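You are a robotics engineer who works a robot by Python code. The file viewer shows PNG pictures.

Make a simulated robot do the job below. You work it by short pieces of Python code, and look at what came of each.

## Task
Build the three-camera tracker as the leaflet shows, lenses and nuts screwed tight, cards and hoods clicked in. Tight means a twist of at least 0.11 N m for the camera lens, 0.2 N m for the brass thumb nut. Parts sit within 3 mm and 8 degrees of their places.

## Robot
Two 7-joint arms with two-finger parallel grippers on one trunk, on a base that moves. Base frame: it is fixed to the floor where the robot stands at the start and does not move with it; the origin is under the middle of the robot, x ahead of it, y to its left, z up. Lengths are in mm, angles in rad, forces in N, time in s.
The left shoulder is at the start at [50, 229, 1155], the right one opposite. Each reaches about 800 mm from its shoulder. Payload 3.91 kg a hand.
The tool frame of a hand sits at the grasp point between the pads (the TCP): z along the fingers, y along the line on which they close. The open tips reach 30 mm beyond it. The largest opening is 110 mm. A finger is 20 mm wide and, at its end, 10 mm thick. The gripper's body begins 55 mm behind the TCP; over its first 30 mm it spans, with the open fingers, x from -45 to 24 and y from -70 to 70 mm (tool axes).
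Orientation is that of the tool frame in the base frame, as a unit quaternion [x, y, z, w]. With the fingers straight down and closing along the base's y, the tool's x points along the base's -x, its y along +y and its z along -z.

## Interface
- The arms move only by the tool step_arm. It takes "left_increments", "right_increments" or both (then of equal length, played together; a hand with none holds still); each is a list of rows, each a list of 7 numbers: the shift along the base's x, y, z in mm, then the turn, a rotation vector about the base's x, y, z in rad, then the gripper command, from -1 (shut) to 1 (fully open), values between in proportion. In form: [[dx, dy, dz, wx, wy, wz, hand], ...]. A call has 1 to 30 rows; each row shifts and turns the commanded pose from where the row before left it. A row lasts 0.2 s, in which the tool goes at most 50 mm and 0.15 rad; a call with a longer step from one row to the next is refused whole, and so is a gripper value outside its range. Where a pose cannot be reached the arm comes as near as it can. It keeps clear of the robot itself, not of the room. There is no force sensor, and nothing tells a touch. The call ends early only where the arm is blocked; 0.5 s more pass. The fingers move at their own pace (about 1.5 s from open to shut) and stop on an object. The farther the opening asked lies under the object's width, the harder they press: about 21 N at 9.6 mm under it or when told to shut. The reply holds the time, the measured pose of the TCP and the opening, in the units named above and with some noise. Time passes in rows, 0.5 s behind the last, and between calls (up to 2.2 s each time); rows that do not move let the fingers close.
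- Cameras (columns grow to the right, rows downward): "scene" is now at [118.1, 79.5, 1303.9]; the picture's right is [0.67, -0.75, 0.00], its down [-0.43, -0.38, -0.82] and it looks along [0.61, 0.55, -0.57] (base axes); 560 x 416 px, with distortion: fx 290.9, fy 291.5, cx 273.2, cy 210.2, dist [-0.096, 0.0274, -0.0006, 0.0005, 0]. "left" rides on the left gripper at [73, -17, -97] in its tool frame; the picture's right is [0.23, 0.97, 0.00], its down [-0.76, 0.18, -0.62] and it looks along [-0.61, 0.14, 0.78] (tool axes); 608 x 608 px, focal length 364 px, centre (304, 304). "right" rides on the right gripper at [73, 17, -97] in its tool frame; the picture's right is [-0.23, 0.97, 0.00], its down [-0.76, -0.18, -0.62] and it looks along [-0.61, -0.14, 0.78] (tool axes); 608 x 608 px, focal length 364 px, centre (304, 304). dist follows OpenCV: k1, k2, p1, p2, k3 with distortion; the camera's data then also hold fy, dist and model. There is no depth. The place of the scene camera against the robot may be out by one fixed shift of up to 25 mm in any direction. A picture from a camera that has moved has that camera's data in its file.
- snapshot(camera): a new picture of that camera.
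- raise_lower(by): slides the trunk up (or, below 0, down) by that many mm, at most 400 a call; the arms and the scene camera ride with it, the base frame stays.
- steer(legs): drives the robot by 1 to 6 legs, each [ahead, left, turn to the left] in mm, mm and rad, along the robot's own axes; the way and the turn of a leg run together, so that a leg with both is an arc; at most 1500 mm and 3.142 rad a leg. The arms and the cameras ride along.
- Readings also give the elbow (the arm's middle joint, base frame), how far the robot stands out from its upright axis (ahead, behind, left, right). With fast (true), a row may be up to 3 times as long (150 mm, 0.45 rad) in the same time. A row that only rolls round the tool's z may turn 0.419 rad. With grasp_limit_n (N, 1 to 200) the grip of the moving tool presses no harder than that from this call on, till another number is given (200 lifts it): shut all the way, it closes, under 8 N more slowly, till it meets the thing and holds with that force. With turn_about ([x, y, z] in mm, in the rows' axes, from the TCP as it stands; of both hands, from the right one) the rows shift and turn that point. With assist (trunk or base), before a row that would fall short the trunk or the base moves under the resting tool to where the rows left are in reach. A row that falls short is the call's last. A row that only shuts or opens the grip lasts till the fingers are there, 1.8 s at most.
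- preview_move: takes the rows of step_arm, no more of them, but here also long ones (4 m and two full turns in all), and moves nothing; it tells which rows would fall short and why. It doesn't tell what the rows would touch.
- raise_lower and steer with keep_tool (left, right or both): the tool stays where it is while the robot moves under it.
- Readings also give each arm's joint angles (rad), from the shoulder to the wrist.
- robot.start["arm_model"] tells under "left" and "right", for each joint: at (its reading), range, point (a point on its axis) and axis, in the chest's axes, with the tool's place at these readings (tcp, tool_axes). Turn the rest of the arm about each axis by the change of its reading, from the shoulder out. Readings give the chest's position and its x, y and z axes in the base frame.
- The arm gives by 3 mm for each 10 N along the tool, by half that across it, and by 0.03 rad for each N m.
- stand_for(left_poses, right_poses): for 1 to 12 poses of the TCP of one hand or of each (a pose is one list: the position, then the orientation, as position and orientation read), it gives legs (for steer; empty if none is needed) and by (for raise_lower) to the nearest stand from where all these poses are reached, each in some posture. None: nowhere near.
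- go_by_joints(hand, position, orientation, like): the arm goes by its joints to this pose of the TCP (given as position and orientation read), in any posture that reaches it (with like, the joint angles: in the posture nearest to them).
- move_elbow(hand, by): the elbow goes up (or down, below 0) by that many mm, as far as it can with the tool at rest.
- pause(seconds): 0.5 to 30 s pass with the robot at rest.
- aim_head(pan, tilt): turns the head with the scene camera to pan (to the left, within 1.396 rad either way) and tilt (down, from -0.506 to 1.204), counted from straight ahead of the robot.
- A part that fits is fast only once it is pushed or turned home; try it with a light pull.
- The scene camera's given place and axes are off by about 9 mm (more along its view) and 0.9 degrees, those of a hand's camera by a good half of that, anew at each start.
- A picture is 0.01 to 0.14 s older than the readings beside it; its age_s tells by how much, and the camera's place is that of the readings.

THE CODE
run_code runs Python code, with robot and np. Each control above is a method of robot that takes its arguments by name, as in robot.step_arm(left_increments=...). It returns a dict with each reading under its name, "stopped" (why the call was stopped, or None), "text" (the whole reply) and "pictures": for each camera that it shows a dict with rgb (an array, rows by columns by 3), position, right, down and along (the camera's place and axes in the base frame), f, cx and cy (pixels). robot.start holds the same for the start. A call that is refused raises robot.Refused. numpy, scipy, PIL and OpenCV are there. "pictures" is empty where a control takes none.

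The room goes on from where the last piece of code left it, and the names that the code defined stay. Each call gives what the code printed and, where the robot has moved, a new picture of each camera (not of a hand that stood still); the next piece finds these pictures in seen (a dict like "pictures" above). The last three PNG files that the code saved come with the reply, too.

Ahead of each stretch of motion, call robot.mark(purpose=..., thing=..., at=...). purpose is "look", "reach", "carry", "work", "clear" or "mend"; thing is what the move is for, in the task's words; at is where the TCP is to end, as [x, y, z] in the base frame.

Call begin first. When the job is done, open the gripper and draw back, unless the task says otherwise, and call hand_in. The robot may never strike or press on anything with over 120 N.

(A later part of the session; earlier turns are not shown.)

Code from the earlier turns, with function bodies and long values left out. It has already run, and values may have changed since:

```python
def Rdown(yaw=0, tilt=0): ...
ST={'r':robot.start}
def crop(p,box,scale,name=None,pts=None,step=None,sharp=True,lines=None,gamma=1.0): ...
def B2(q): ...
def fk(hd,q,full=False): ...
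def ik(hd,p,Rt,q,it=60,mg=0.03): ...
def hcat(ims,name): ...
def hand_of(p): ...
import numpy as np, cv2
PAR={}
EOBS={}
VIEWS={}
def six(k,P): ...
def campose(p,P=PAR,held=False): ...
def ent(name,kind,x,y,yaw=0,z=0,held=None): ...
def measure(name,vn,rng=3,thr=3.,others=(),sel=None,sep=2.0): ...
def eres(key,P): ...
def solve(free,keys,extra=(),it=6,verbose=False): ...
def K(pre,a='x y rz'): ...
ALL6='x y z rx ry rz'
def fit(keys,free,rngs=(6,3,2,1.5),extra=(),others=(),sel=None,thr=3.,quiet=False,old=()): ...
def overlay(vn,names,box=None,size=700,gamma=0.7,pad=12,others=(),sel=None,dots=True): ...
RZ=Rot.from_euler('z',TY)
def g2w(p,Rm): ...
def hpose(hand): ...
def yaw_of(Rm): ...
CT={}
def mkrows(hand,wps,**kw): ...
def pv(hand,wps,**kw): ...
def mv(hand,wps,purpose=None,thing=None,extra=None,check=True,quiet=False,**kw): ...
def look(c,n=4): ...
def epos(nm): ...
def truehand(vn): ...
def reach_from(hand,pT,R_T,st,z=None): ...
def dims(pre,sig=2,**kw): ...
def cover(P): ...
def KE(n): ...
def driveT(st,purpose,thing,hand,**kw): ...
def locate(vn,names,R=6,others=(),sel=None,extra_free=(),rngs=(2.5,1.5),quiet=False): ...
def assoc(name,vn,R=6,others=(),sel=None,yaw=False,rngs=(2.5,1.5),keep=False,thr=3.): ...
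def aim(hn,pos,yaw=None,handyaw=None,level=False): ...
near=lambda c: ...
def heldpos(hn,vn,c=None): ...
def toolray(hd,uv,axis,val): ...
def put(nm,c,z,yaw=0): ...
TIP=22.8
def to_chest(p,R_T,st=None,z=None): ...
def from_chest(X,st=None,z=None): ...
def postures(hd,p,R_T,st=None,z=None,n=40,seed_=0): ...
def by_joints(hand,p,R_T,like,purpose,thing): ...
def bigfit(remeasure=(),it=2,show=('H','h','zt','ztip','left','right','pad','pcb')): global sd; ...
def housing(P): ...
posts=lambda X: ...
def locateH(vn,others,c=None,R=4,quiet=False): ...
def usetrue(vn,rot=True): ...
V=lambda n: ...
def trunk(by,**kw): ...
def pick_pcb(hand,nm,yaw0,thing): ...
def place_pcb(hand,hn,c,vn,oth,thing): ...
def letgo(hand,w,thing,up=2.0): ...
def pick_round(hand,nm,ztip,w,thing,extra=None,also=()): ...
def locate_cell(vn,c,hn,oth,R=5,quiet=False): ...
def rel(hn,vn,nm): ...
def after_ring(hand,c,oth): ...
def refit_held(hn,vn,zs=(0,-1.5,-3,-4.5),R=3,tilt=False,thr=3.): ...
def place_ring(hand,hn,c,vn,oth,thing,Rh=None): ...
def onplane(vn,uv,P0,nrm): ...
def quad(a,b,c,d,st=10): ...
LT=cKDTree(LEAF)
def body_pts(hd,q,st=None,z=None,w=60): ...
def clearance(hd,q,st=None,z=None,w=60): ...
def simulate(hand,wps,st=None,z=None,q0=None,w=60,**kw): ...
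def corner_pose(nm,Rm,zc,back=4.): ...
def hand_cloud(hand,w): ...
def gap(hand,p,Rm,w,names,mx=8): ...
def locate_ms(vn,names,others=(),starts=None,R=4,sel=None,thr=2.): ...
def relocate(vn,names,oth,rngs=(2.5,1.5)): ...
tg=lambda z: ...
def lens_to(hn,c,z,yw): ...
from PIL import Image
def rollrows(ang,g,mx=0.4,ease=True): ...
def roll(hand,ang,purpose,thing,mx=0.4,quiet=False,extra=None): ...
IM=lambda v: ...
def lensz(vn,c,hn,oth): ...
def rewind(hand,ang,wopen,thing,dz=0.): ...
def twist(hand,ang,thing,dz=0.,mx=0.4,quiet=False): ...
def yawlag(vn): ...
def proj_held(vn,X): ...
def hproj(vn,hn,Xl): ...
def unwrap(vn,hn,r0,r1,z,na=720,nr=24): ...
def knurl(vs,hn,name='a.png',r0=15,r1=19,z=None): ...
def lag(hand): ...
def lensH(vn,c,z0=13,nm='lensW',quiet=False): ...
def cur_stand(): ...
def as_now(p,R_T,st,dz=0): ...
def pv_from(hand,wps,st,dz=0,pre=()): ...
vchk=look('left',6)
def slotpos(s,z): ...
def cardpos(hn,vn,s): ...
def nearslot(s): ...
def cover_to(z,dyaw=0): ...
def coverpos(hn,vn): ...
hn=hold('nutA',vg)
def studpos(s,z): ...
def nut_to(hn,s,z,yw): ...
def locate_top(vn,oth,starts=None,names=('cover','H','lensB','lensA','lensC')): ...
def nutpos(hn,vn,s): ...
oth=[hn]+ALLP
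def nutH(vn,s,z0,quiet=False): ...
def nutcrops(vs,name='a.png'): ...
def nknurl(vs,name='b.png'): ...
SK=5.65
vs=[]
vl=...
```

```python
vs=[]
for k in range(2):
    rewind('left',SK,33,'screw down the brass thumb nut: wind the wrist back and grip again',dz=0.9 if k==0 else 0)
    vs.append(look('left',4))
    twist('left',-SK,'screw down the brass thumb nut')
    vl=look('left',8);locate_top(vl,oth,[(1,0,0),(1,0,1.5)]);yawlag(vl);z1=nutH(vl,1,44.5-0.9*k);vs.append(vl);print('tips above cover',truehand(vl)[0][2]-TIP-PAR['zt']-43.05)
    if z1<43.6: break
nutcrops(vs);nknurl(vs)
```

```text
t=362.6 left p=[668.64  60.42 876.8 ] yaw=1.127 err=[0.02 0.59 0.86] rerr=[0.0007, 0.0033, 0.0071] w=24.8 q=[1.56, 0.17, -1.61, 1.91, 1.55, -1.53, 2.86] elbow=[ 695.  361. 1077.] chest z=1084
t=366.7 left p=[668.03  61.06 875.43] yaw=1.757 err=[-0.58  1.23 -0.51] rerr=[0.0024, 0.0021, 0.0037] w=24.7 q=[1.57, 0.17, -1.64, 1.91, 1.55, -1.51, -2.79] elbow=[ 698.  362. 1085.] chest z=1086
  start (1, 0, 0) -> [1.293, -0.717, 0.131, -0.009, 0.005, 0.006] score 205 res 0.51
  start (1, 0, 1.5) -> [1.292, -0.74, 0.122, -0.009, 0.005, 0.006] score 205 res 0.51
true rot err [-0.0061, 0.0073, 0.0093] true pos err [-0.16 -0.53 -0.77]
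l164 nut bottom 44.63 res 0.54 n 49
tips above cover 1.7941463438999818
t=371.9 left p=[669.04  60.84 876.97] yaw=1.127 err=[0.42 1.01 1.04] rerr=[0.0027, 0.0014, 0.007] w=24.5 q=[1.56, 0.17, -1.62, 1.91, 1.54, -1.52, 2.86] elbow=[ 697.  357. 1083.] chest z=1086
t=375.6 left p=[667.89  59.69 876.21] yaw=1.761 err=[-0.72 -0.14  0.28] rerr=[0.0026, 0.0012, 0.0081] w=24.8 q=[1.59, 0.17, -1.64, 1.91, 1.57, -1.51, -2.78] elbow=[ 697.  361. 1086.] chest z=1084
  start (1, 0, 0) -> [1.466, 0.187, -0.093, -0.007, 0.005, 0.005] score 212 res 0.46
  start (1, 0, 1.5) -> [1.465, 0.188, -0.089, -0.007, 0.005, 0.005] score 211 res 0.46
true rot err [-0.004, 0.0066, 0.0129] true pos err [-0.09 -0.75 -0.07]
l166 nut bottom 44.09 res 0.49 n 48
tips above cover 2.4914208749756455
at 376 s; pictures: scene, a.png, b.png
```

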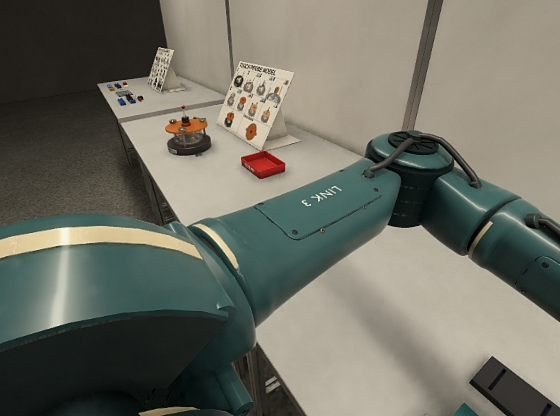

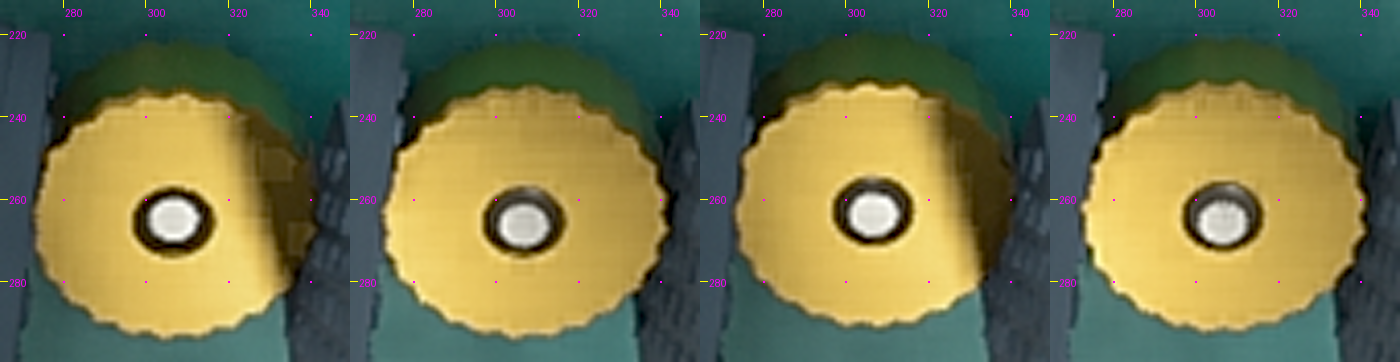

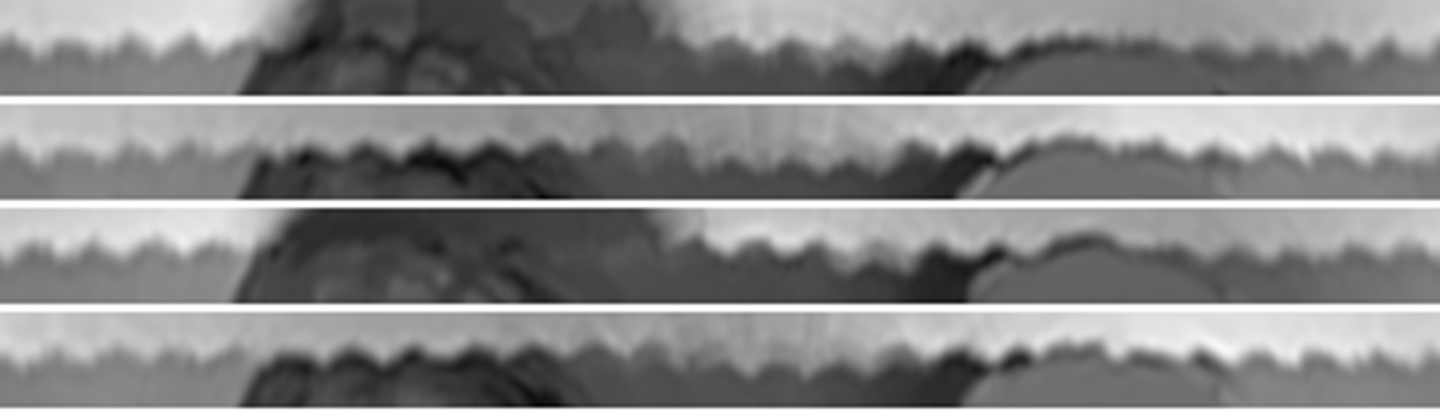

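```python
v0=vl
twist('left',-0.13,'tighten the brass thumb nut')
vl=look('left',8);locate_top(vl,oth,[(1,0,0),(1,0,1.5)]);yawlag(vl);z1=nutH(vl,1,44)
nutcrops([v0,vl]);nknurl([v0,vl])
```

```text
t=376.2 left p=[667.82  60.88 874.97] yaw=1.636 err=[-0.8   1.05 -0.97] rerr=[0.0035, 0.0007, 0.0128] w=25.1 q=[1.58, 0.17, -1.64, 1.91, 1.56, -1.51, -2.91] elbow=[ 694.  360. 1087.] chest z=1084
  start (1, 0, 0) -> [1.145, -1.168, 1.311, -0.007, 0.004, 0.003] score 197 res 0.49
  start (1, 0, 1.5) -> [1.149, -1.162, 1.319, -0.007, 0.004, 0.003] score 197 res 0.49
true rot err [-0.003, 0.0046, 0.016] true pos err [-0.25 -0.84 -0.01]
l167 nut bottom 44.22 res 0.58 n 48
at 376 s; pictures: scene, left, a.png, b.png
```

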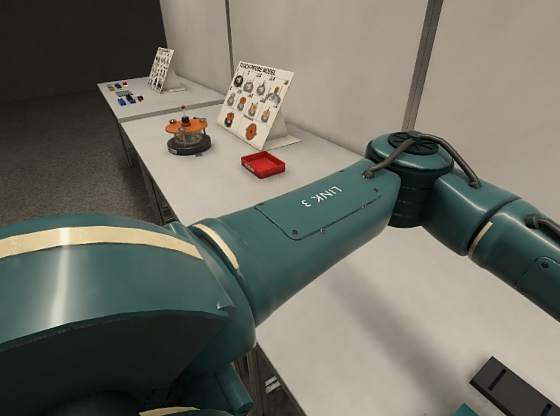

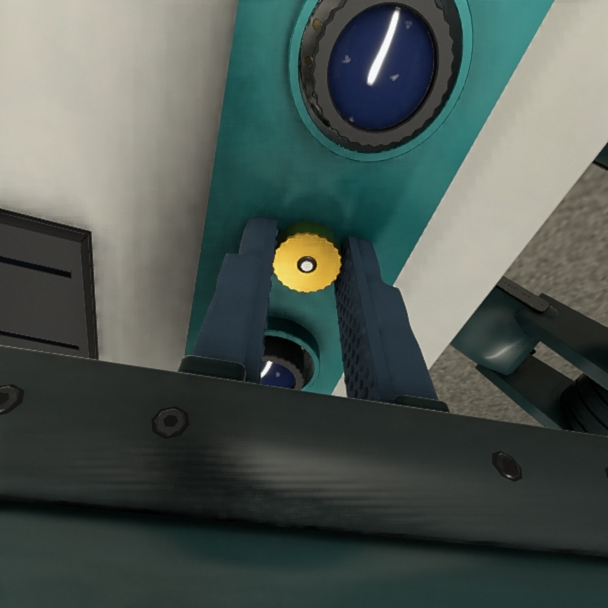

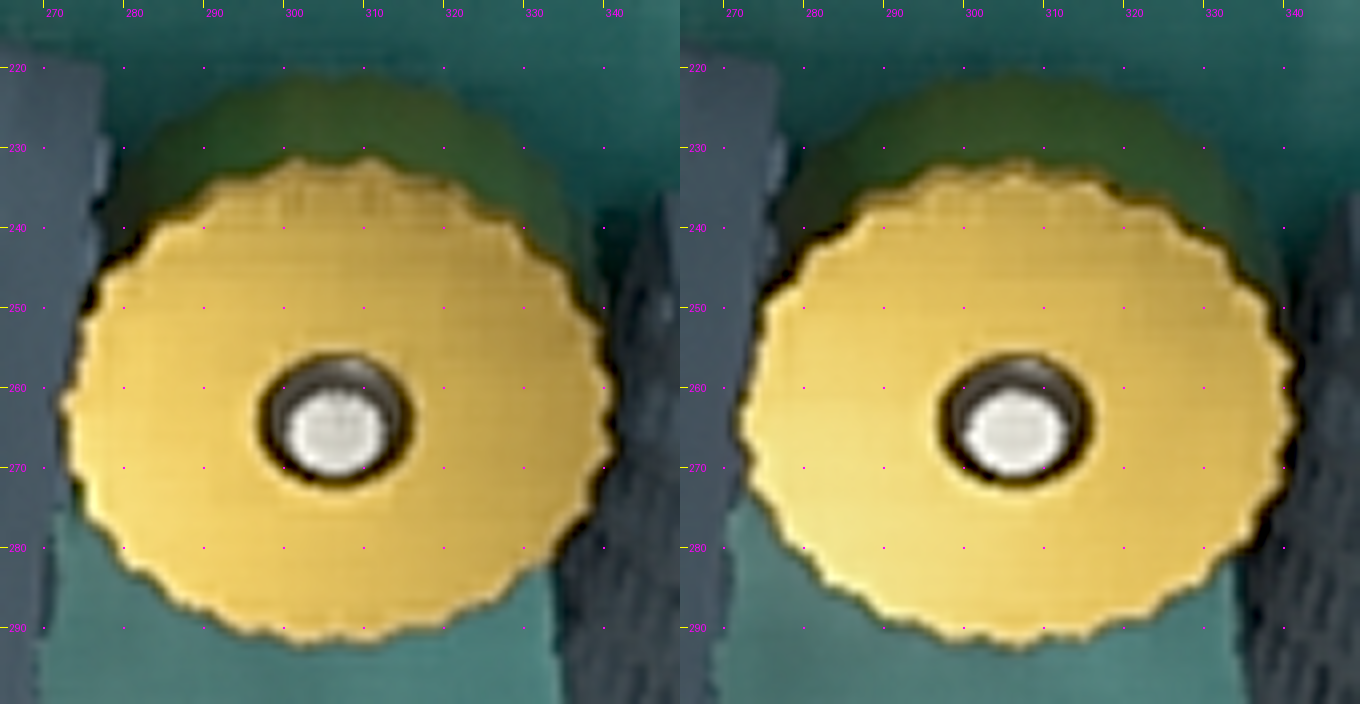

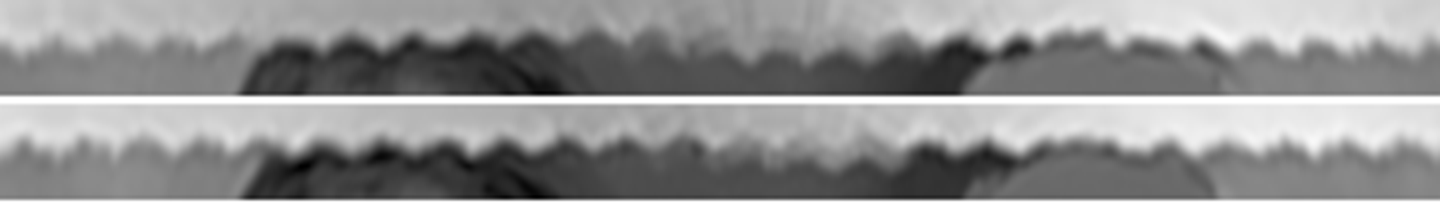

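```python
def rawR(vn):
    return g2w(*hand_of(VIEWS[vn]))[1]
print('lens C spring-back',np.round((rawR(vchk)*rawR('l88').inv()).as_rotvec(),4).tolist())
vA=vl;R0=hpose('left')[1]
mv('left',[(None,None,38)],'clear','brass thumb nut',ease=False)
R1=hpose('left')[1];vl=look('left',8);locate_top(vl,oth,[(1,-1,1),(1,0,0)]);yawlag(vl)
print('reading spring-back',np.round((R1*R0.inv()).as_rotvec(),4).tolist(),'vision',np.round((truehand(vl)[1]*truehand(vA)[1].inv()).as_rotvec(),4).tolist())
nutH(vl,1,44);overlay(vl,['nutW','cover'],box=(250,190,370,320),size=800,others=['nutW']).save('a.png')
```

```text
lens C spring-back [-0.0015, 0.0005, -0.0102]
t=376.8 left p=[668.53  60.02 875.8 ] yaw=1.626 err=[-0.08  0.19 -0.14] rerr=[0.0033, 0.0028, 0.0024] w=38.1 q=[1.58, 0.17, -1.64, 1.91, 1.56, -1.51, -2.92] elbow=[ 694.  360. 1087.] chest z=1084
  start (1, -1, 1) -> [0.551, -0.312, 0.45, -0.006, 0.005, 0.004] score 219 res 0.49
  start (1, 0, 0) -> [0.556, -0.312, 0.449, -0.006, 0.005, 0.004] score 219 res 0.49
true rot err [-0.0031, 0.0075, 0.006] true pos err [-0.23 -0.84 -0.01]
reading spring-back [-0.0002, 0.0021, -0.0103] vision [-0.0001, 0.0028, -0.01]
l168 nut bottom 44.20 res 0.66 n 64
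at 377 s; pictures: scene, left, a.png
```

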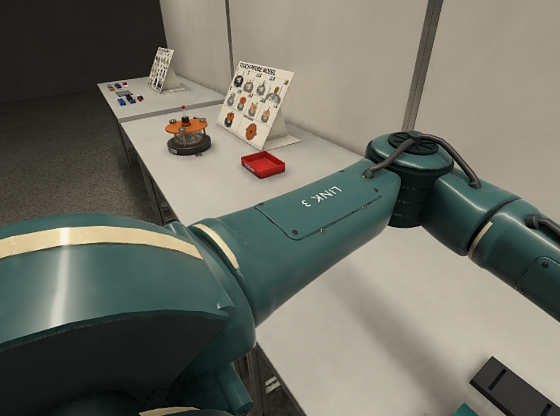

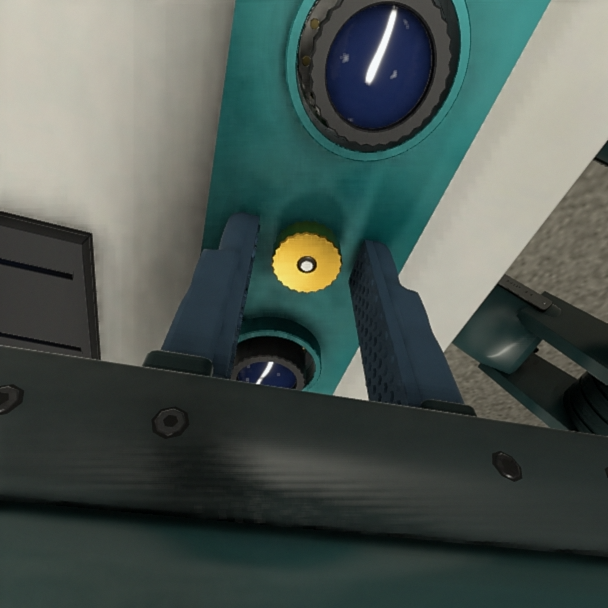

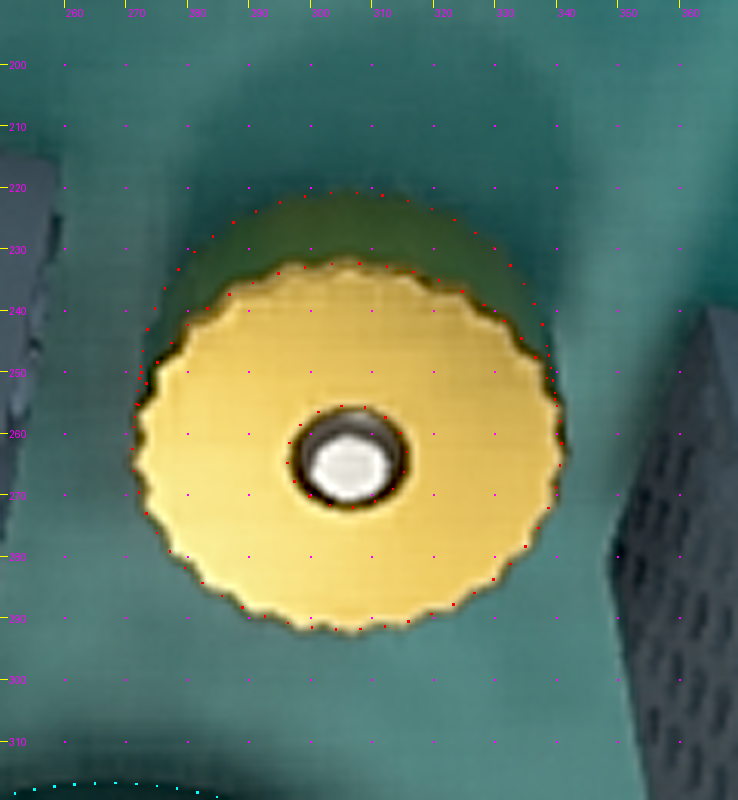

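```python
q=studpos(1,0);ent('nutA','nut',q[0],q[1],0,44.1)
print(epos('nutB'),epos('hoodC'),epos('hoodA'),epos('hoodB'))
print(robot.start['arm_model']['right'])
def swivel_family(hd,p,R_T,st,z,q0,steps=60,d=0.06):
    """walk the self-motion from q0 both ways"""
    pc,Rc=to_chest(p,R_T,st,z);q0,e=ik(hd,pc,Rc,q0,it=300);out=[q0]
    if e>1e-3: return []
    for sg in(1,-1):
        q=q0.copy();prev=None
        for i in range(steps):
            pp,RR,pts,axs=fk(hd,q,True);J=np.vstack([(np.cross(axs,pp-pts)/300).T,axs.T]);n=np.linalg.svd(J)[2][-1]
            n=n*sg*np.sign(n[np.abs(n).argmax()]) if prev is None else n*np.sign(n@prev);prev=n
            q2,e=ik(hd,pc,Rc,q+n*d*2,it=30)
            if e>1e-3 or np.abs(q2-q).max()<0.02: break
            q=q2;out.append(q) if sg>0 else out.insert(0,q)
    return out
def elbow(hd,q,st,z): return from_chest(fk(hd,q,True)[2][3],st,z)
for st in[(346,-330,1.35),(346,-294,1.35)]:
  for nm,zz in(('nutB',2),('hoodC',9)):
    p=epos(nm)+[0,0,TIP+zz];fam=swivel_family('right',p,np.pi,st,1280,[0.2,1.6,-1.6,1.0,0.3,-0.6,0])
    print(st,nm,len(fam))
    for q in fam[::5]: print('  ',np.round(q,2),np.round(elbow('right',q,st,1280)),clearance('right',q,st,1280))
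```

```text
[1051.69 -294.54  807.53] [1090.85 -396.13  807.53] [1057.47  -56.59  807.53] [916.92   0.73 807.53]
{'at': [1.71042, 0.03665, -1.24494, 1.43693, 1.67185, -1.91515, 1.44077], 'range': [[-1.15192, 2.96706], [-0.40143, 2.56563], [-2.56563, 2.56563], [0.03491, 2.51327], [-2.86234, 2.86234], [-2.00713, 2.00713], [-3.00197, 3.00197]], 'point': [[50.0, -164.6, 0.0], [50.0, -229.0, 0.0], [142.0, -232.4, 12.9], [356.6, -221.4, 49.6], [387.9, -135.1, 83.9], [412.8, 55.3, 152.7], [412.8, 55.3, 97.7]], 'axis': [[0.0, -1.0, 0.0], [0.1392, 0.0, -0.9903], [0.9896, -0.0367, 0.1391], [-0.1435, -0.3199, 0.9365], [0.1221, 0.9334, 0.3375], [0.9916, -0.1297, 0.0], [0.0, 0.0, -1.0]], 'slides': [False, False, False, False, False, False, False], 'tcp': [412.8, 55.3, -37.3], 'tool_axes': [[-1.0, 0.0, 0.0], [0.0, 1.0, 0.0], [0.0, 0.0, -1.0]]}
(346, -330, 1.35) nutB 0
(346, -330, 1.35) hoodC 53
   [ 1.03  1.5  -2.54  0.85 -0.11  0.69 -0.07] [ 886. -379. 1248.] fore 31 wall 28 low body 84
   [ 0.7   1.52 -2.13  0.85 -0.21  0.69 -0.03] [ 884. -386. 1248.] fore 31 wall 28 low body 84
   [ 0.3   1.53 -1.69  0.85 -0.28  0.7   0.  ] [ 883. -391. 1247.] fore 30 wall 28 low body 84
   [-0.1   1.52 -1.25  0.85 -0.35  0.7   0.03] [ 882. -396. 1246.] fore 30 wall 28 low body 84
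   [-0.49  1.51 -0.8   0.85 -0.43  0.71  0.07] [ 881. -402. 1244.] fore 29 wall 28 low body 84
   [-0.83  1.47 -0.35  0.85 -0.59  0.74  0.14] [ 877. -414. 1240.] fore 27 wall 28 low body 84
   [-0.95  1.35  0.04  0.85 -0.96  0.83  0.27] [ 866. -440. 1224.] fore 19 wall 28 low body 84
   [-0.84  1.18  0.33  0.85 -1.41  0.99  0.35] [ 846. -465. 1190.] fore 2 wall 28 low body 84
   [-0.65  1.    0.6   0.85 -1.83  1.19  0.34] [ 824. -470. 1145.] fore -25 wall 28 low body 84
   [-0.43  0.86  0.87  0.85 -2.25  1.37  0.24] [ 804. -451. 1101.] fore -40 wall 28 low body 84
   [-0.19  0.75  1.15  0.85 -2.67  1.5   0.09] [ 793. -413. 1069.] fore -41 wall 28 low body 84
(346, -294, 1.35) nutB 30
   [ 1.35  1.59 -2.52  1.13 -0.78  0.6   0.45] [ 884. -360. 1263.] fore 5 wall 67 low body 77
   [ 0.92  1.58 -2.1   1.13 -0.76  0.59  0.44] [ 884. -358. 1264.] fore 5 wall 67 low body 77
   [ 0.5   1.58 -1.68  1.13 -0.75  0.59  0.43] [ 884. -357. 1264.] fore 5 wall 67 low body 77
   [ 0.07  1.58 -1.26  1.13 -0.74  0.58  0.43] [ 885. -356. 1264.] fore 5 wall 67 low body 77
   [-0.36  1.58 -0.84  1.13 -0.72  0.58  0.42] [ 885. -355. 1265.] fore 5 wall 67 low body 77
   [-0.79  1.59 -0.43  1.13 -0.68  0.57  0.4 ] [ 886. -352. 1266.] fore 6 wall 67 low body 77
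(346, -294, 1.35) hoodC 54
   [ 0.86  1.48 -2.54  0.8   0.15  0.72 -0.26] [ 885. -344. 1242.] fore 27 wall 28 low body 84
   [ 0.51  1.51 -2.09  0.8   0.02  0.72 -0.2 ] [ 883. -354. 1243.] fore 27 wall 28 low body 84
   [ 0.12  1.51 -1.65  0.8  -0.07  0.72 -0.17] [ 882. -360. 1242.] fore 27 wall 28 low body 84
   [-0.27  1.51 -1.2   0.8  -0.15  0.72 -0.13] [ 881. -366. 1242.] fore 27 wall 28 low body 84
   [-0.65  1.49 -0.75  0.8  -0.26  0.73 -0.08] [ 878. -374. 1241.] fore 26 wall 28 low body 84
   [-0.95  1.44 -0.3   0.8  -0.48  0.75  0.01] [ 873. -389. 1237.] fore 24 wall 28 low body 84
   [-1.02  1.31  0.08  0.8  -0.88  0.83  0.15] [ 861. -415. 1222.] fore 16 wall 28 low body 84
   [-0.91  1.15  0.37  0.8  -1.33  0.98  0.25] [ 842. -438. 1192.] fore 0 wall 28 low body 84
   [-0.73  1.    0.64  0.8  -1.77  1.17  0.25] [ 820. -445. 1151.] fore -22 wall 28 low body 84
   [-0.51  0.86  0.92  0.8  -2.2   1.34  0.17] [ 803. -429. 1109.] fore -38 wall 28 low body 84
   [-0.27  0.77  1.2   0.8  -2.62  1.47  0.03] [ 794. -394. 1077.] fore -41 wall 28 low body 84
at 377 s; pictures: none, as the robot has not moved
```

```python
def leg_result(legs):
    n,t,h=cur_stand()
    for a,l,th in legs:
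        V=np.eye(2) if abs(th)<1e-6 else np.array([[np.sin(th),-(1-np.cos(th))],[1-np.cos(th),np.sin(th)]])/th
        d=V@[a,l];n+=d[0]*np.cos(h)-d[1]*np.sin(h);t+=d[0]*np.sin(h)+d[1]*np.cos(h);h+=th
    return np.round([n,t],0),round(h,3)
for hd in('right','left'):
  for n_ in(1100,1150,1180,1210,1240,1270):
    for z_ in(1030,):
        P_=np.array([n_,-330,z_]);r=robot.stand_for(**{hd+'_poses':[[float(v) for v in list(B2(P_))+list((RZ*Rdown(np.pi)).as_quat())]]})
        print(hd,n_,z_,None if r['legs'] is None else (leg_result(r['legs']),r['by']))
print(r['text'][:600])
```

```text
right 1100 1030 ((array([ 338., -203.]), np.float64(1.048)), 100.0)
right 1150 1030 None
right 1180 1030 None
right 1210 1030 None
right 1240 1030 None
right 1270 1030 None
left 1100 1030 ((array([ 338., -203.]), np.float64(-1.57)), 100.0)
left 1150 1030 None
left 1180 1030 None
left 1210 1030 None
left 1240 1030 None
left 1270 1030 None
legs: None
by: None
at 377 s; pictures: scene
```

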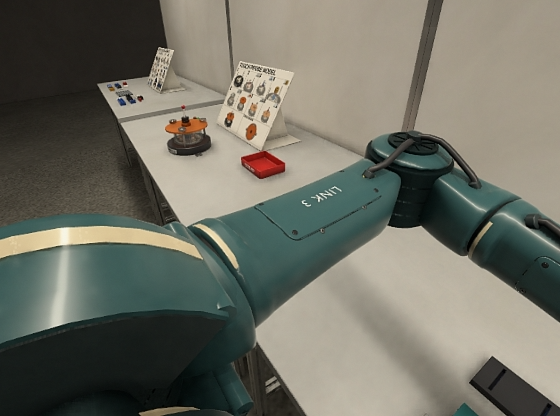

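```python
def clr(hd,q,st,z,w=60):
    X,r_,nm=body_pts(hd,q,st,z,w);d=LT.query(X)[0]-r_;j=[k for k in range(len(nm)) if nm[k]!='finger']
    return d.min(),(1228-X[:,0]-r_).min(),(X[j,2]-r_[j]-PAR['zt']).min(),nm[d.argmin()]
import itertools,time
t0_=time.time()
def scan(nm,zc,tilts,yaws,t0s,zs,hrs=(-1.35,),w=45,top=6):
    for tilt in tilts:
        res=[]
        for yaw,t0,z,hr in itertools.product(yaws,t0s,zs,hrs):
            st=(346,t0,hr);Rm=Rdown(yaw,tilt);p=corner_pose(nm,Rm,zc,back=6)
            q,e=ik('left',*to_chest(p,Rm,st,z),[1.3,1.0,-1.3,1.0,1.4,-1.0,-1.0],it=120)
            if e>1e-3 or q[3]<0.45: continue
            c=clr('left',q,st,z,w);res.append((min(c[0],c[1],c[2]+15),yaw,t0,z,hr,np.round(q,2),np.round(elbow('left',q,st,z)),np.round(c[:3]),c[3]))
        res.sort(key=lambda r:-r[0]);print(nm,'tilt',tilt)
        for r in res[:top]: print('   ',*r[1:])
scan('nutB',1.5,(0.3,0.45,0.6),(-1.5,-1.75,-2.0),(-10,30,70,110),(1000,1085),top=3)
scan('hoodC',3,(0.7,0.85,1.0),(-1.35,-1.5,-1.65,-1.8),(-70,-40,-10,20,50),(960,1085),w=72,top=3);print(time.time()-t0_)
```

```text
nutB tilt 0.3
    -2.0 -10 1000 -1.35 [ 1.33  1.42 -1.21  1.05  1.74 -1.5  -1.03] [891.  -5. 991.] [14. 97. 73.] fore
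    -2.0 30 1000 -1.35 [ 1.38  1.28 -1.22  0.91  1.68 -1.52 -1.04] [888.  -7. 987.] [14. 97. 73.] fore
    -1.75 30 1000 -1.35 [ 1.36  1.34 -1.22  1.03  1.65 -1.44 -0.73] [890.   9. 988.] [ 13. 111.  73.] fore
nutB tilt 0.45
    -1.75 70 1000 -1.35 [ 1.32  1.28 -1.17  0.95  1.73 -1.33 -0.78] [888.  34. 981.] [ 32. 105.  60.] finger
    -1.75 30 1000 -1.35 [ 1.27  1.42 -1.18  1.09  1.8  -1.3  -0.78] [891.  37. 988.] [ 32. 105.  60.] finger
    -1.75 -10 1000 -1.35 [ 1.22  1.55 -1.2   1.2   1.87 -1.27 -0.8 ] [888.  35. 999.] [ 31. 105.  60.] fore
nutB tilt 0.6
    -1.75 70 1000 -1.35 [ 1.22  1.37 -1.13  1.02  1.9  -1.19 -0.84] [890.  61. 980.] [ 31. 100.  41.] finger
    -1.75 110 1000 -1.35 [ 1.29  1.22 -1.13  0.86  1.83 -1.22 -0.85] [885.  56. 974.] [ 31. 100.  41.] finger
    -1.75 110 1085 -1.35 [ 1.1   1.17 -1.13  0.78  1.93 -1.06 -0.98] [ 880.   49. 1030.] [ 31. 100.  41.] finger
hoodC tilt 0.7
    -1.5 -10 960 -1.35 [ 1.29  1.33 -1.09  0.95  1.79 -1.11 -0.63] [890. -32. 944.] [19. 80. 29.] fore
    -1.5 -40 960 -1.35 [ 1.25  1.44 -1.11  1.05  1.85 -1.09 -0.63] [891. -30. 950.] [19. 80. 29.] fore
    -1.65 -40 960 -1.35 [ 1.28  1.37 -1.09  0.9   1.92 -1.21 -0.86] [891. -49. 946.] [18. 71. 29.] fore
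hoodC tilt 0.85
    -1.35 20 960 -1.35 [ 1.21  1.36 -1.1   1.09  1.75 -0.84 -0.41] [890.  10. 940.] [26. 82.  7.] camera
    -1.35 50 960 -1.35 [ 1.26  1.26 -1.09  0.97  1.7  -0.86 -0.42] [887.   7. 934.] [26. 82.  7.] camera
    -1.35 -10 960 -1.35 [ 1.17  1.47 -1.11  1.18  1.82 -0.8  -0.42] [890.  10. 948.] [26. 82.  7.] camera
hoodC tilt 1.0
    -1.65 -70 1085 -1.35 [ 0.47  1.43 -0.85  0.91  2.82 -0.82 -1.55] [ 886.  -40. 1039.] [ 21.  68. -15.] fore
    -1.5 -40 960 -1.35 [ 1.03  1.59 -1.13  1.18  2.37 -0.71 -0.95] [887.  14. 960.] [ 42.  80. -15.] camera
    -1.5 50 1085 -1.35 [ 0.87  1.13 -0.91  0.72  2.29 -0.69 -1.16] [873.  -7. 999.] [ 30.  80. -15.] fore
2.273538589477539
at 377 s; pictures: none, as the robot has not moved
```

```python
def Rflip(lean,tilt): return Rdown(lean+np.pi,-tilt)   # fingertips lean towards `lean`, camera on the upper side
def corner_flip(c,lean,tilt,zc,back):
    Rm=Rflip(lean,tilt);f=np.array([np.cos(lean),np.sin(lean),0]);q=np.array(c,float)-f*back+[0,0,zc]
    return q-Rm.apply([-9.5,0,TIP]),Rm
def scan2(nm,zc,back,tilts,leans,t0s,zs,w=45,top=3):
    for z in zs:
      for tilt in tilts:
        res=[]
        for lean,t0 in itertools.product(leans,t0s):
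            st=(345,t0,-1.309);p,Rm=corner_flip(epos(nm),lean,tilt,zc,back)
            q,e=ik('left',*to_chest(p,Rm,st,z),[1.3,1.0,-1.3,1.0,1.4,-1.2,2.2],it=120)
            if e>1e-3 or q[3]<0.5: continue
            c=clr('left',q,st,z,w);res.append((min(c[0],c[1],c[2]+15),lean,t0,np.round(q,2),np.round(elbow('left',q,st,z)),np.round(c[:3]),c[3]))
        res.sort(key=lambda r:-r[0]);print(nm,'z',z,'tilt',tilt)
        for r in res[:top]: print('   ',*r[1:])
scan2('nutB',1.5,4,(0.5,0.6),(-1.5,-1.75,-2.0),(30,70,110),(1085,),top=4)
scan2('hoodC',3,6,(0.7,0.8,0.9),(-1.2,-1.35,-1.5,-1.65,-1.8),(-70,-40,-10,20,50),(960,1020,1085),w=72,top=2)
```

```text
nutB z 1085 tilt 0.5
    -2.0 30 [ 1.1   1.23 -1.14  0.82  1.95 -1.26  1.91] [ 884.    8. 1038.] [30. 81. 56.] finger
    -1.75 30 [ 1.04  1.33 -1.15  1.02  1.9  -1.08  2.25] [ 887.   37. 1045.] [ 30. 104.  56.] fore
    -1.75 70 [ 1.11  1.19 -1.14  0.87  1.82 -1.13  2.25] [ 882.   35. 1034.] [ 30. 104.  56.] fore
    -1.75 110 [ 1.2   1.02 -1.14  0.65  1.77 -1.17  2.2 ] [ 869.   24. 1029.] [ 25. 104.  56.] fore
nutB z 1085 tilt 0.6
    -1.75 70 [ 1.04  1.23 -1.1   0.91  1.94 -1.05  2.18] [ 884.   50. 1032.] [ 31. 101.  49.] finger
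    -1.75 30 [ 0.97  1.37 -1.13  1.04  2.05 -0.99  2.16] [ 887.   50. 1047.] [ 31. 101.  49.] finger
    -1.75 110 [ 1.13  1.07 -1.09  0.71  1.87 -1.1   2.16] [ 874.   43. 1024.] [ 31. 101.  49.] finger
    -2.0 30 [ 1.04  1.25 -1.11  0.8   2.07 -1.23  1.82] [ 885.   16. 1035.] [30. 73. 49.] finger
hoodC z 960 tilt 0.7
    -1.5 -40 [ 1.26  1.35 -1.07  1.01  1.8  -1.11  2.51] [889. -32. 943.] [19. 80. 44.] fore
    -1.5 -10 [ 1.31  1.25 -1.06  0.9   1.74 -1.14  2.51] [887. -35. 939.] [18. 80. 44.] fore
hoodC z 960 tilt 0.8
    -1.5 -10 [ 1.22  1.31 -1.04  0.97  1.85 -1.01  2.47] [889. -15. 936.] [31. 80. 36.] fore
    -1.65 -40 [ 1.22  1.34 -1.03  0.9   2.   -1.13  2.22] [889. -35. 939.] [30. 70. 36.] fore
hoodC z 960 tilt 0.9
    -1.5 20 [ 1.19  1.25 -1.01  0.92  1.91 -0.92  2.41] [887.   0. 928.] [43. 80. 27.] fore
    -1.65 -10 [ 1.19  1.28 -0.99  0.84  2.06 -1.07  2.16] [888. -22. 930.] [42. 69. 27.] fore
hoodC z 1020 tilt 0.7
    -1.5 -40 [ 1.11  1.35 -1.08  1.    1.9  -0.97  2.44] [888. -30. 990.] [ 9. 80. 44.] fore
    -1.5 -10 [ 1.16  1.24 -1.07  0.89  1.83 -1.    2.44] [886. -32. 982.] [ 9. 80. 44.] fore
hoodC z 1020 tilt 0.8
    -1.5 -10 [ 1.07  1.29 -1.04  0.95  1.95 -0.88  2.38] [887. -15. 980.] [22. 80. 36.] fore
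    -1.65 -40 [ 1.06  1.32 -1.04  0.88  2.12 -1.01  2.12] [888. -35. 983.] [20. 70. 36.] fore
hoodC z 1020 tilt 0.9
    -1.5 -10 [ 0.99  1.33 -1.02  1.    2.11 -0.77  2.28] [887.  -0. 979.] [34. 80. 27.] fore
    -1.5 20 [ 1.05  1.22 -1.    0.89  2.01 -0.81  2.3 ] [884.  -2. 969.] [34. 80. 27.] fore
hoodC z 1085 tilt 0.7
    -1.5 -40 [ 0.96  1.29 -1.08  0.93  2.   -0.84  2.33] [ 885.  -39. 1034.] [-4. 80. 44.] fore
    -1.5 -10 [ 1.02  1.18 -1.06  0.82  1.92 -0.89  2.33] [ 881.  -41. 1024.] [-4. 80. 44.] fore
hoodC z 1085 tilt 0.8
    -1.5 -10 [ 0.94  1.23 -1.03  0.87  2.06 -0.78  2.24] [ 882.  -25. 1021.] [ 9. 80. 36.] fore
    -1.5 -40 [ 0.88  1.33 -1.07  0.97  2.17 -0.74  2.21] [ 886.  -26. 1034.] [ 8. 80. 36.] fore
hoodC z 1085 tilt 0.9
    -1.5 -10 [ 0.84  1.25 -0.99  0.9   2.24 -0.69  2.11] [ 882.  -13. 1018.] [21. 80. 27.] fore
    -1.5 20 [ 0.92  1.14 -0.96  0.78  2.13 -0.74  2.13] [ 876.  -15. 1007.] [20. 80. 27.] fore
at 377 s; pictures: none, as the robot has not moved
```

```python
usetrue(vl,False);p0=CT['left'][0];y0=yaw_of(CT['left'][1]);print(y0)
W=[(p0+[0,0,26],Rdown(y0+0.5),None,14),(p0+[40,0,48],Rdown(y0+1.6),45,14),((850,60,925),Rdown(y0+3.9),None,20)]
mv('left',W,'reach','brass thumb nut (behind the leaflet)',w=0.28,extra=dict(fast=True))
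Sa=(341,55,-1.309)
r=driveT(Sa,'reach','brass thumb nut (behind the leaflet)','left',keep_tool='left')
vl=look('left',6)
```

```text
1.6231853071795865
t=380.5 left p=[851.16  62.01 924.6 ] yaw=-0.757 err=[ 1.16  2.01 -0.4 ] rerr=[0.0009, 0.0026, 0.0026] w=45.0 q=[1.7, 0.04, -1.68, 1.15, 1.74, -1.54, 0.34] elbow=[ 696.  321. 1122.] chest z=1085
leg [ 30.5  -34.02  -1.31] stop None  chest T [ 342.17   55.95 1083.4 ] hrel -1.3056 [289.1, 192.5, -0.876] [0. 0. 1.]
t=391.3 left p=[851.28  62.54 925.27] yaw=-0.753 err=[0. 0. 0.] rerr=[0.0, 0.0, 0.0] w=45.0 q=[1.92, 2.41, -1.55, 2.34, 1.56, -1.93, 0.48] elbow=[ 737.  325. 1008.] chest z=1083
t=391.3 right p=[  39.01 -319.48  924.15] yaw=-0.559 err=[-0.52 -3.19 -0.85] rerr=[0.0016, 0.0012, -0.0022] w=40.0 q=[2.17, 1.74, -1.99, 2.31, 1.62, -1.77, -0.15] elbow=[-170. -111. 1058.] chest z=1083
at 391 s; pictures: scene, right, left
```

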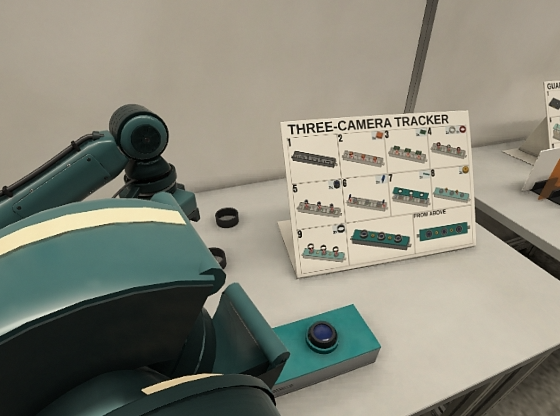

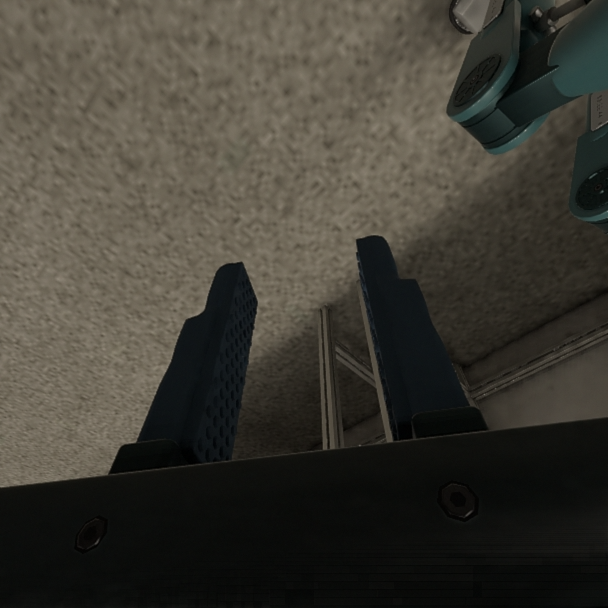

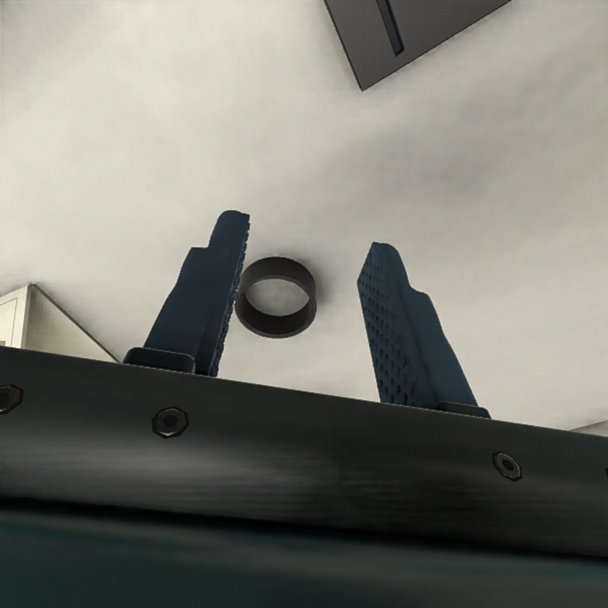

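```python
locate(vl,['hoodB','cst'],R=8);usetrue(vl,False)
LEAN,TILT=-1.75,0.58
pg,Rg=corner_flip(epos('nutB'),LEAN,TILT,1.6,4);print(pg)
W1=[((960,10,915),Rdown(0.45,-0.2),None,30),((1050,-110,890),Rg,None,30)]
W2=[(pg+[4,60,42],Rg,None,35),(pg+[1,10,30],Rg,None,20)]
simulate('left',W1,w=45);simulate('left',W1+W2,w=45);simulate('left',W1+W2+[(pg,Rg,None,8)],w=45)
rows,*_=mkrows('left',W1+W2,w=0.25);print(len(rows),pv('left',W1+W2+[(pg,Rg,None,8)],w=0.25))
```

```text
l169 shift [-1.67  0.62  0.81] [0.0005, 0.002, 0.0018] sd [0.4  0.47 0.43]

hoodB/l169:293,0.18 cst/l169:46,0.05
[1053.21 -286.13  833.4 ]
sim end q [ 2.09  1.86 -2.    1.36  1.89 -1.26  2.16] e 0.000 worst (63, 'camera', array([1006.,  -51.,  902.])) end: camera 87 wall 105 low body 107
sim end q [ 1.88  1.29 -2.28  0.99  2.39 -0.93  2.09] e 0.000 worst (31, 'finger', array([1055., -261.,  867.])) end: fore 34 wall 100 low body 81
sim end q [ 1.75  1.23 -2.26  0.93  2.5  -0.87  2.01] e 0.000 worst (31, 'finger', array([1055., -259.,  867.])) end: finger 32 wall 101 low body 51
20 True
at 391 s; pictures: scene
```

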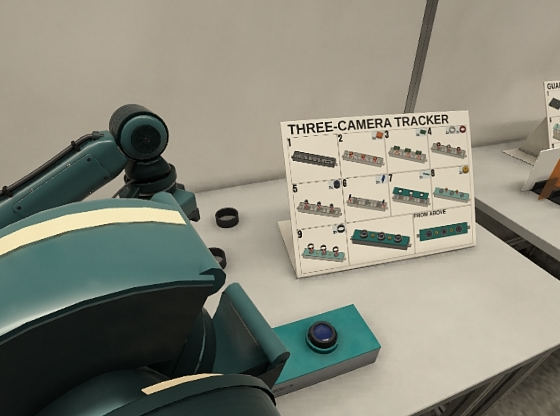

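```python
mv('left',W1,'reach','brass thumb nut (behind the leaflet)',w=0.25,extra=dict(fast=True))
simulate('left',W2+[(pg,Rg,None,8)],w=45)
q=np.array(ST['r']['left_joint angles']);print(clr('left',q,None,None,45))
vl=look('left',6)
overlay(vl,['hoodA','nutB','hoodC'],box=(0,0,608,608),size=1000).save('a.png')
```

```text
t=394.4 left p=[1052.01 -107.68  889.59] yaw=1.392 err=[ 2.01  2.32 -0.41] rerr=[0.0003, 0.0021, -0.0006] w=45.0 q=[1.65, 1.82, -1.73, 1.36, 2.06, -1.15, 2.1] elbow=[ 854.  203. 1074.] chest z=1083
sim end q [ 1.49  1.27 -1.82  0.93  2.26 -0.94  2.1 ] e 0.000 worst (31, 'finger', array([1055., -259.,  867.])) end: finger 32 wall 101 low body 51
(np.float64(89.07703115743284), np.float64(103.03334550427462), np.float64(107.79495346529518), 'camera')
at 394 s; pictures: scene, left, a.png
```

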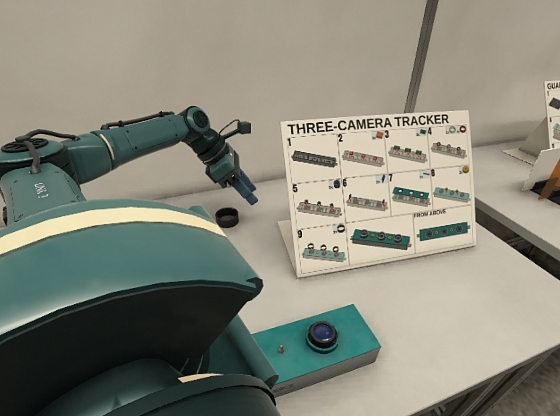

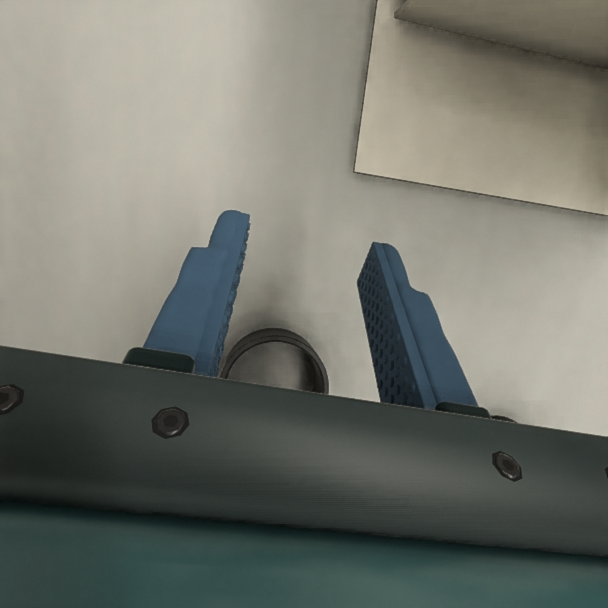

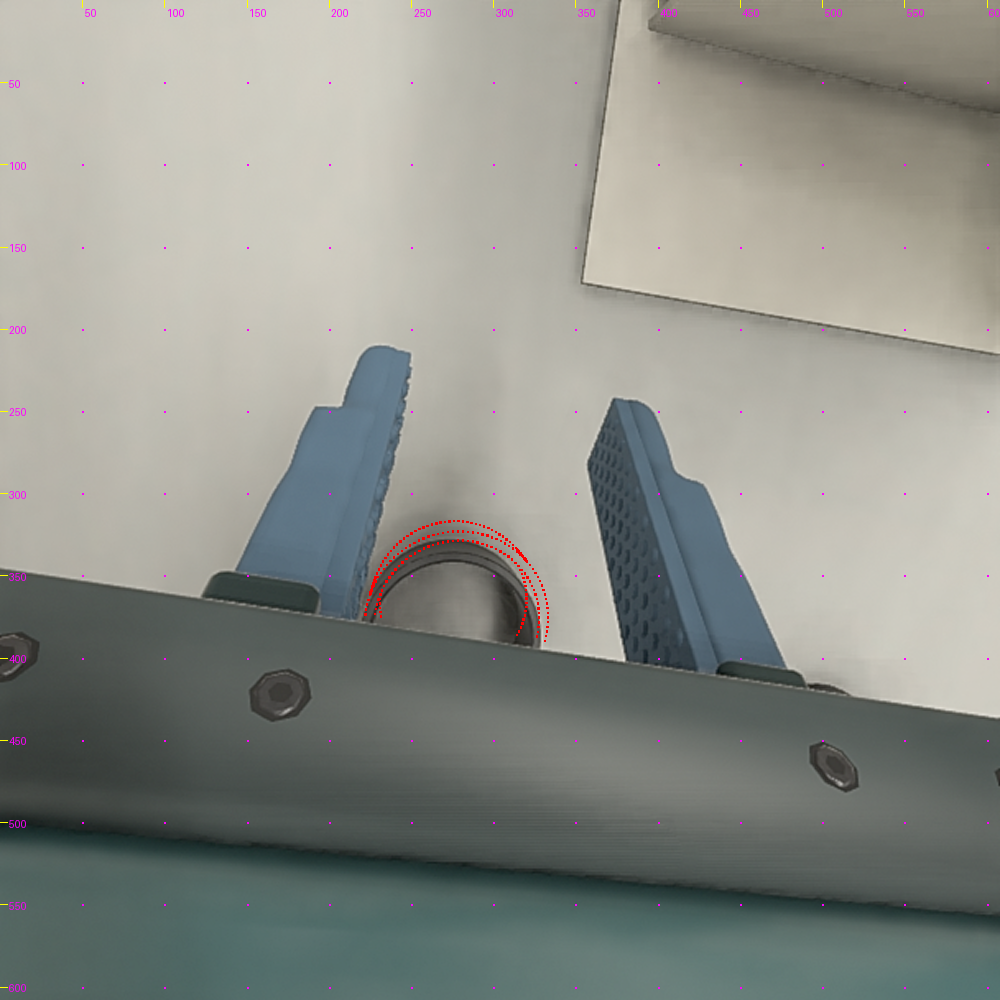

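```python
for k in K(vl,ALL6): PAR[k]=PAR[k.replace(vl,'l169')]
def px2z(vn,u,v,z):
    p=VIEWS[vn];pos,Rm=campose(p);d=Rm@np.array([(u-p['cx'])/p['f'],(v-p['cy'])/p['f'],1.]);return pos+d*(PAR['zt']+z-pos[2])/d[2]
print('foot corner',px2z(vl,353.5,172,1),'foot edge far',px2z(vl,376,0,1),'rib base',px2z(vl,395,17,2),'foot side',px2z(vl,608,215,1))
old=epos('hoodA').copy();assoc('hoodA',vl,R=9,keep=True);fit([('hoodA',vl)],K('hoodA','x y'),rngs=(2,1.5));print(epos('hoodA')-old)
X=LT.data;m=X[:,2]<PAR['zt']+4;print(X[m][np.argsort(-(X[m][:,0]+X[m][:,1]))[:3]])
overlay(vl,['hoodA'],size=600).save('a.png')
print([ (k,len(EOBS[k]['i'])) for k in EOBS if k[0] in('hoodA','nutB','hoodC')])
```

```text
foot corner [1013.7  -164.57  808.53] foot edge far [1004.39 -253.57  808.53] rib base [ 993.9  -245.61  809.53] foot side [ 852.15 -147.17  808.53]
hoodA.x=1057.13(0.05) hoodA.y=-49.45(0.05)
hoodA/l170:147,0.56
[-0.33  7.14  0.  ]
[[ 992.5  -254.    809.  ]
 [ 982.86 -252.85  809.  ]
 [ 973.23 -251.7   809.  ]]
[(('hoodA', 'L2'), 79), (('hoodA', 'S4'), 47), (('hoodA', 's6'), 75), (('hoodA', 'l32'), 301), (('nutB', 'l34'), 77), (('hoodC', 'l34'), 88), (('hoodA', 'l35'), 275), (('hoodA', 'l60'), 314), (('hoodC', 'l62'), 72), (('hoodA', 'l170'), 147)]
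at 394 s; pictures: a.png
```

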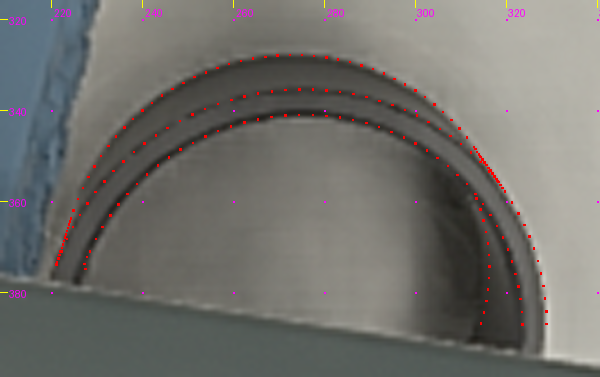

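```python
crop(IM('l169'),(0,270,140,370),8,'a.png')
print('l169 corner',px2z('l169',30.5,284,0),'foot edge',px2z('l169',118,360,0))
for v in('l32','l34','l35','l60','l62','l169','l170'):
    p=VIEWS[v];print(v,p.get('stand'),np.round(six(v,PAR),3).tolist(),np.round(campose(p)[0]),np.round(campose(p)[1][:,2],2))
for i in range(8): 
    if 'st%d.x'%i in PAR: print(i,np.round(six('st%d'%i,PAR),4).tolist())
print(list(VIEWS['l170'].keys()))
ims=[]
for v in('l32','l35','l60'): ims.append(overlay(v,['hoodA','hoodB'],box=(0,0,608,608),size=520))
hcat(ims,'b.png')
```

```text
l169 corner [ 823.57 -154.41  807.53] foot edge [ 913.18 -160.99  807.53]
l32 3 [-0.152, 2.367, 0.215, 0.002, -0.001, 0.003] [ 849.   14. 1084.] [ 0.13 -0.61 -0.78]
l34 3 [0.092, -2.369, 0.204, -0.0, 0.0, 0.003] [1092.   27. 1026.] [ 0.14 -0.97 -0.19]
l35 3 [-0.224, 1.919, -1.895, -0.002, 0.0, -0.002] [1135.   19.  964.] [ 0.11 -0.61 -0.78]
l60 5 [0.106, -0.328, -0.346, -0.001, -0.0, -0.003] [993.  63. 999.] [ 0.35 -0.74 -0.57]
l62 5 [-0.105, -1.789, 0.771, -0.003, 0.002, -0.0] [1100. -146.  883.] [ 0.51 -0.78 -0.35]
l169 7 [-1.668, 0.621, 0.813, 0.0, 0.002, 0.002] [ 788.   97. 1025.] [ 0.54 -0.31 -0.78]
l170 7 [-1.668, 0.621, 0.813, 0.0, 0.002, 0.002] [1067. -112. 1011.] [-0.13  0.1  -0.99]
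0 [0.0, 0.0, 0.0, 0.0, 0.0, 0.0]
1 [-0.9946, 0.5424, 0.1656, 0.0003, 0.0001, -0.0005]
2 [-0.4741, 0.6115, 0.1724, -0.0004, -0.0006, -0.001]
3 [-0.3734, -0.0072, 0.3203, -0.0001, -0.0002, -0.0022]
4 [0.0, 0.0, 0.0, 0.0, 0.0, 0.0]
5 [0.6639, -2.0484, 0.0, 0.0, 0.0, 0.0]
6 [0.0, 0.0, 0.0, 0.0, 0.0, 0.0]
7 [0.0, 0.0, 0.0, 0.0, 0.0, 0.0]
['position', 'right', 'down', 'along', 'f', 'cx', 'cy', 'age_s', 'rgb', 'cam', 'tcp', 'cmd', 'w', 'base', 't', 'head', 'chest', 'id', 'stand', 'Rt', 'Pt', 'name', 'piv', 'g']
at 394 s; pictures: a.png, b.png
```

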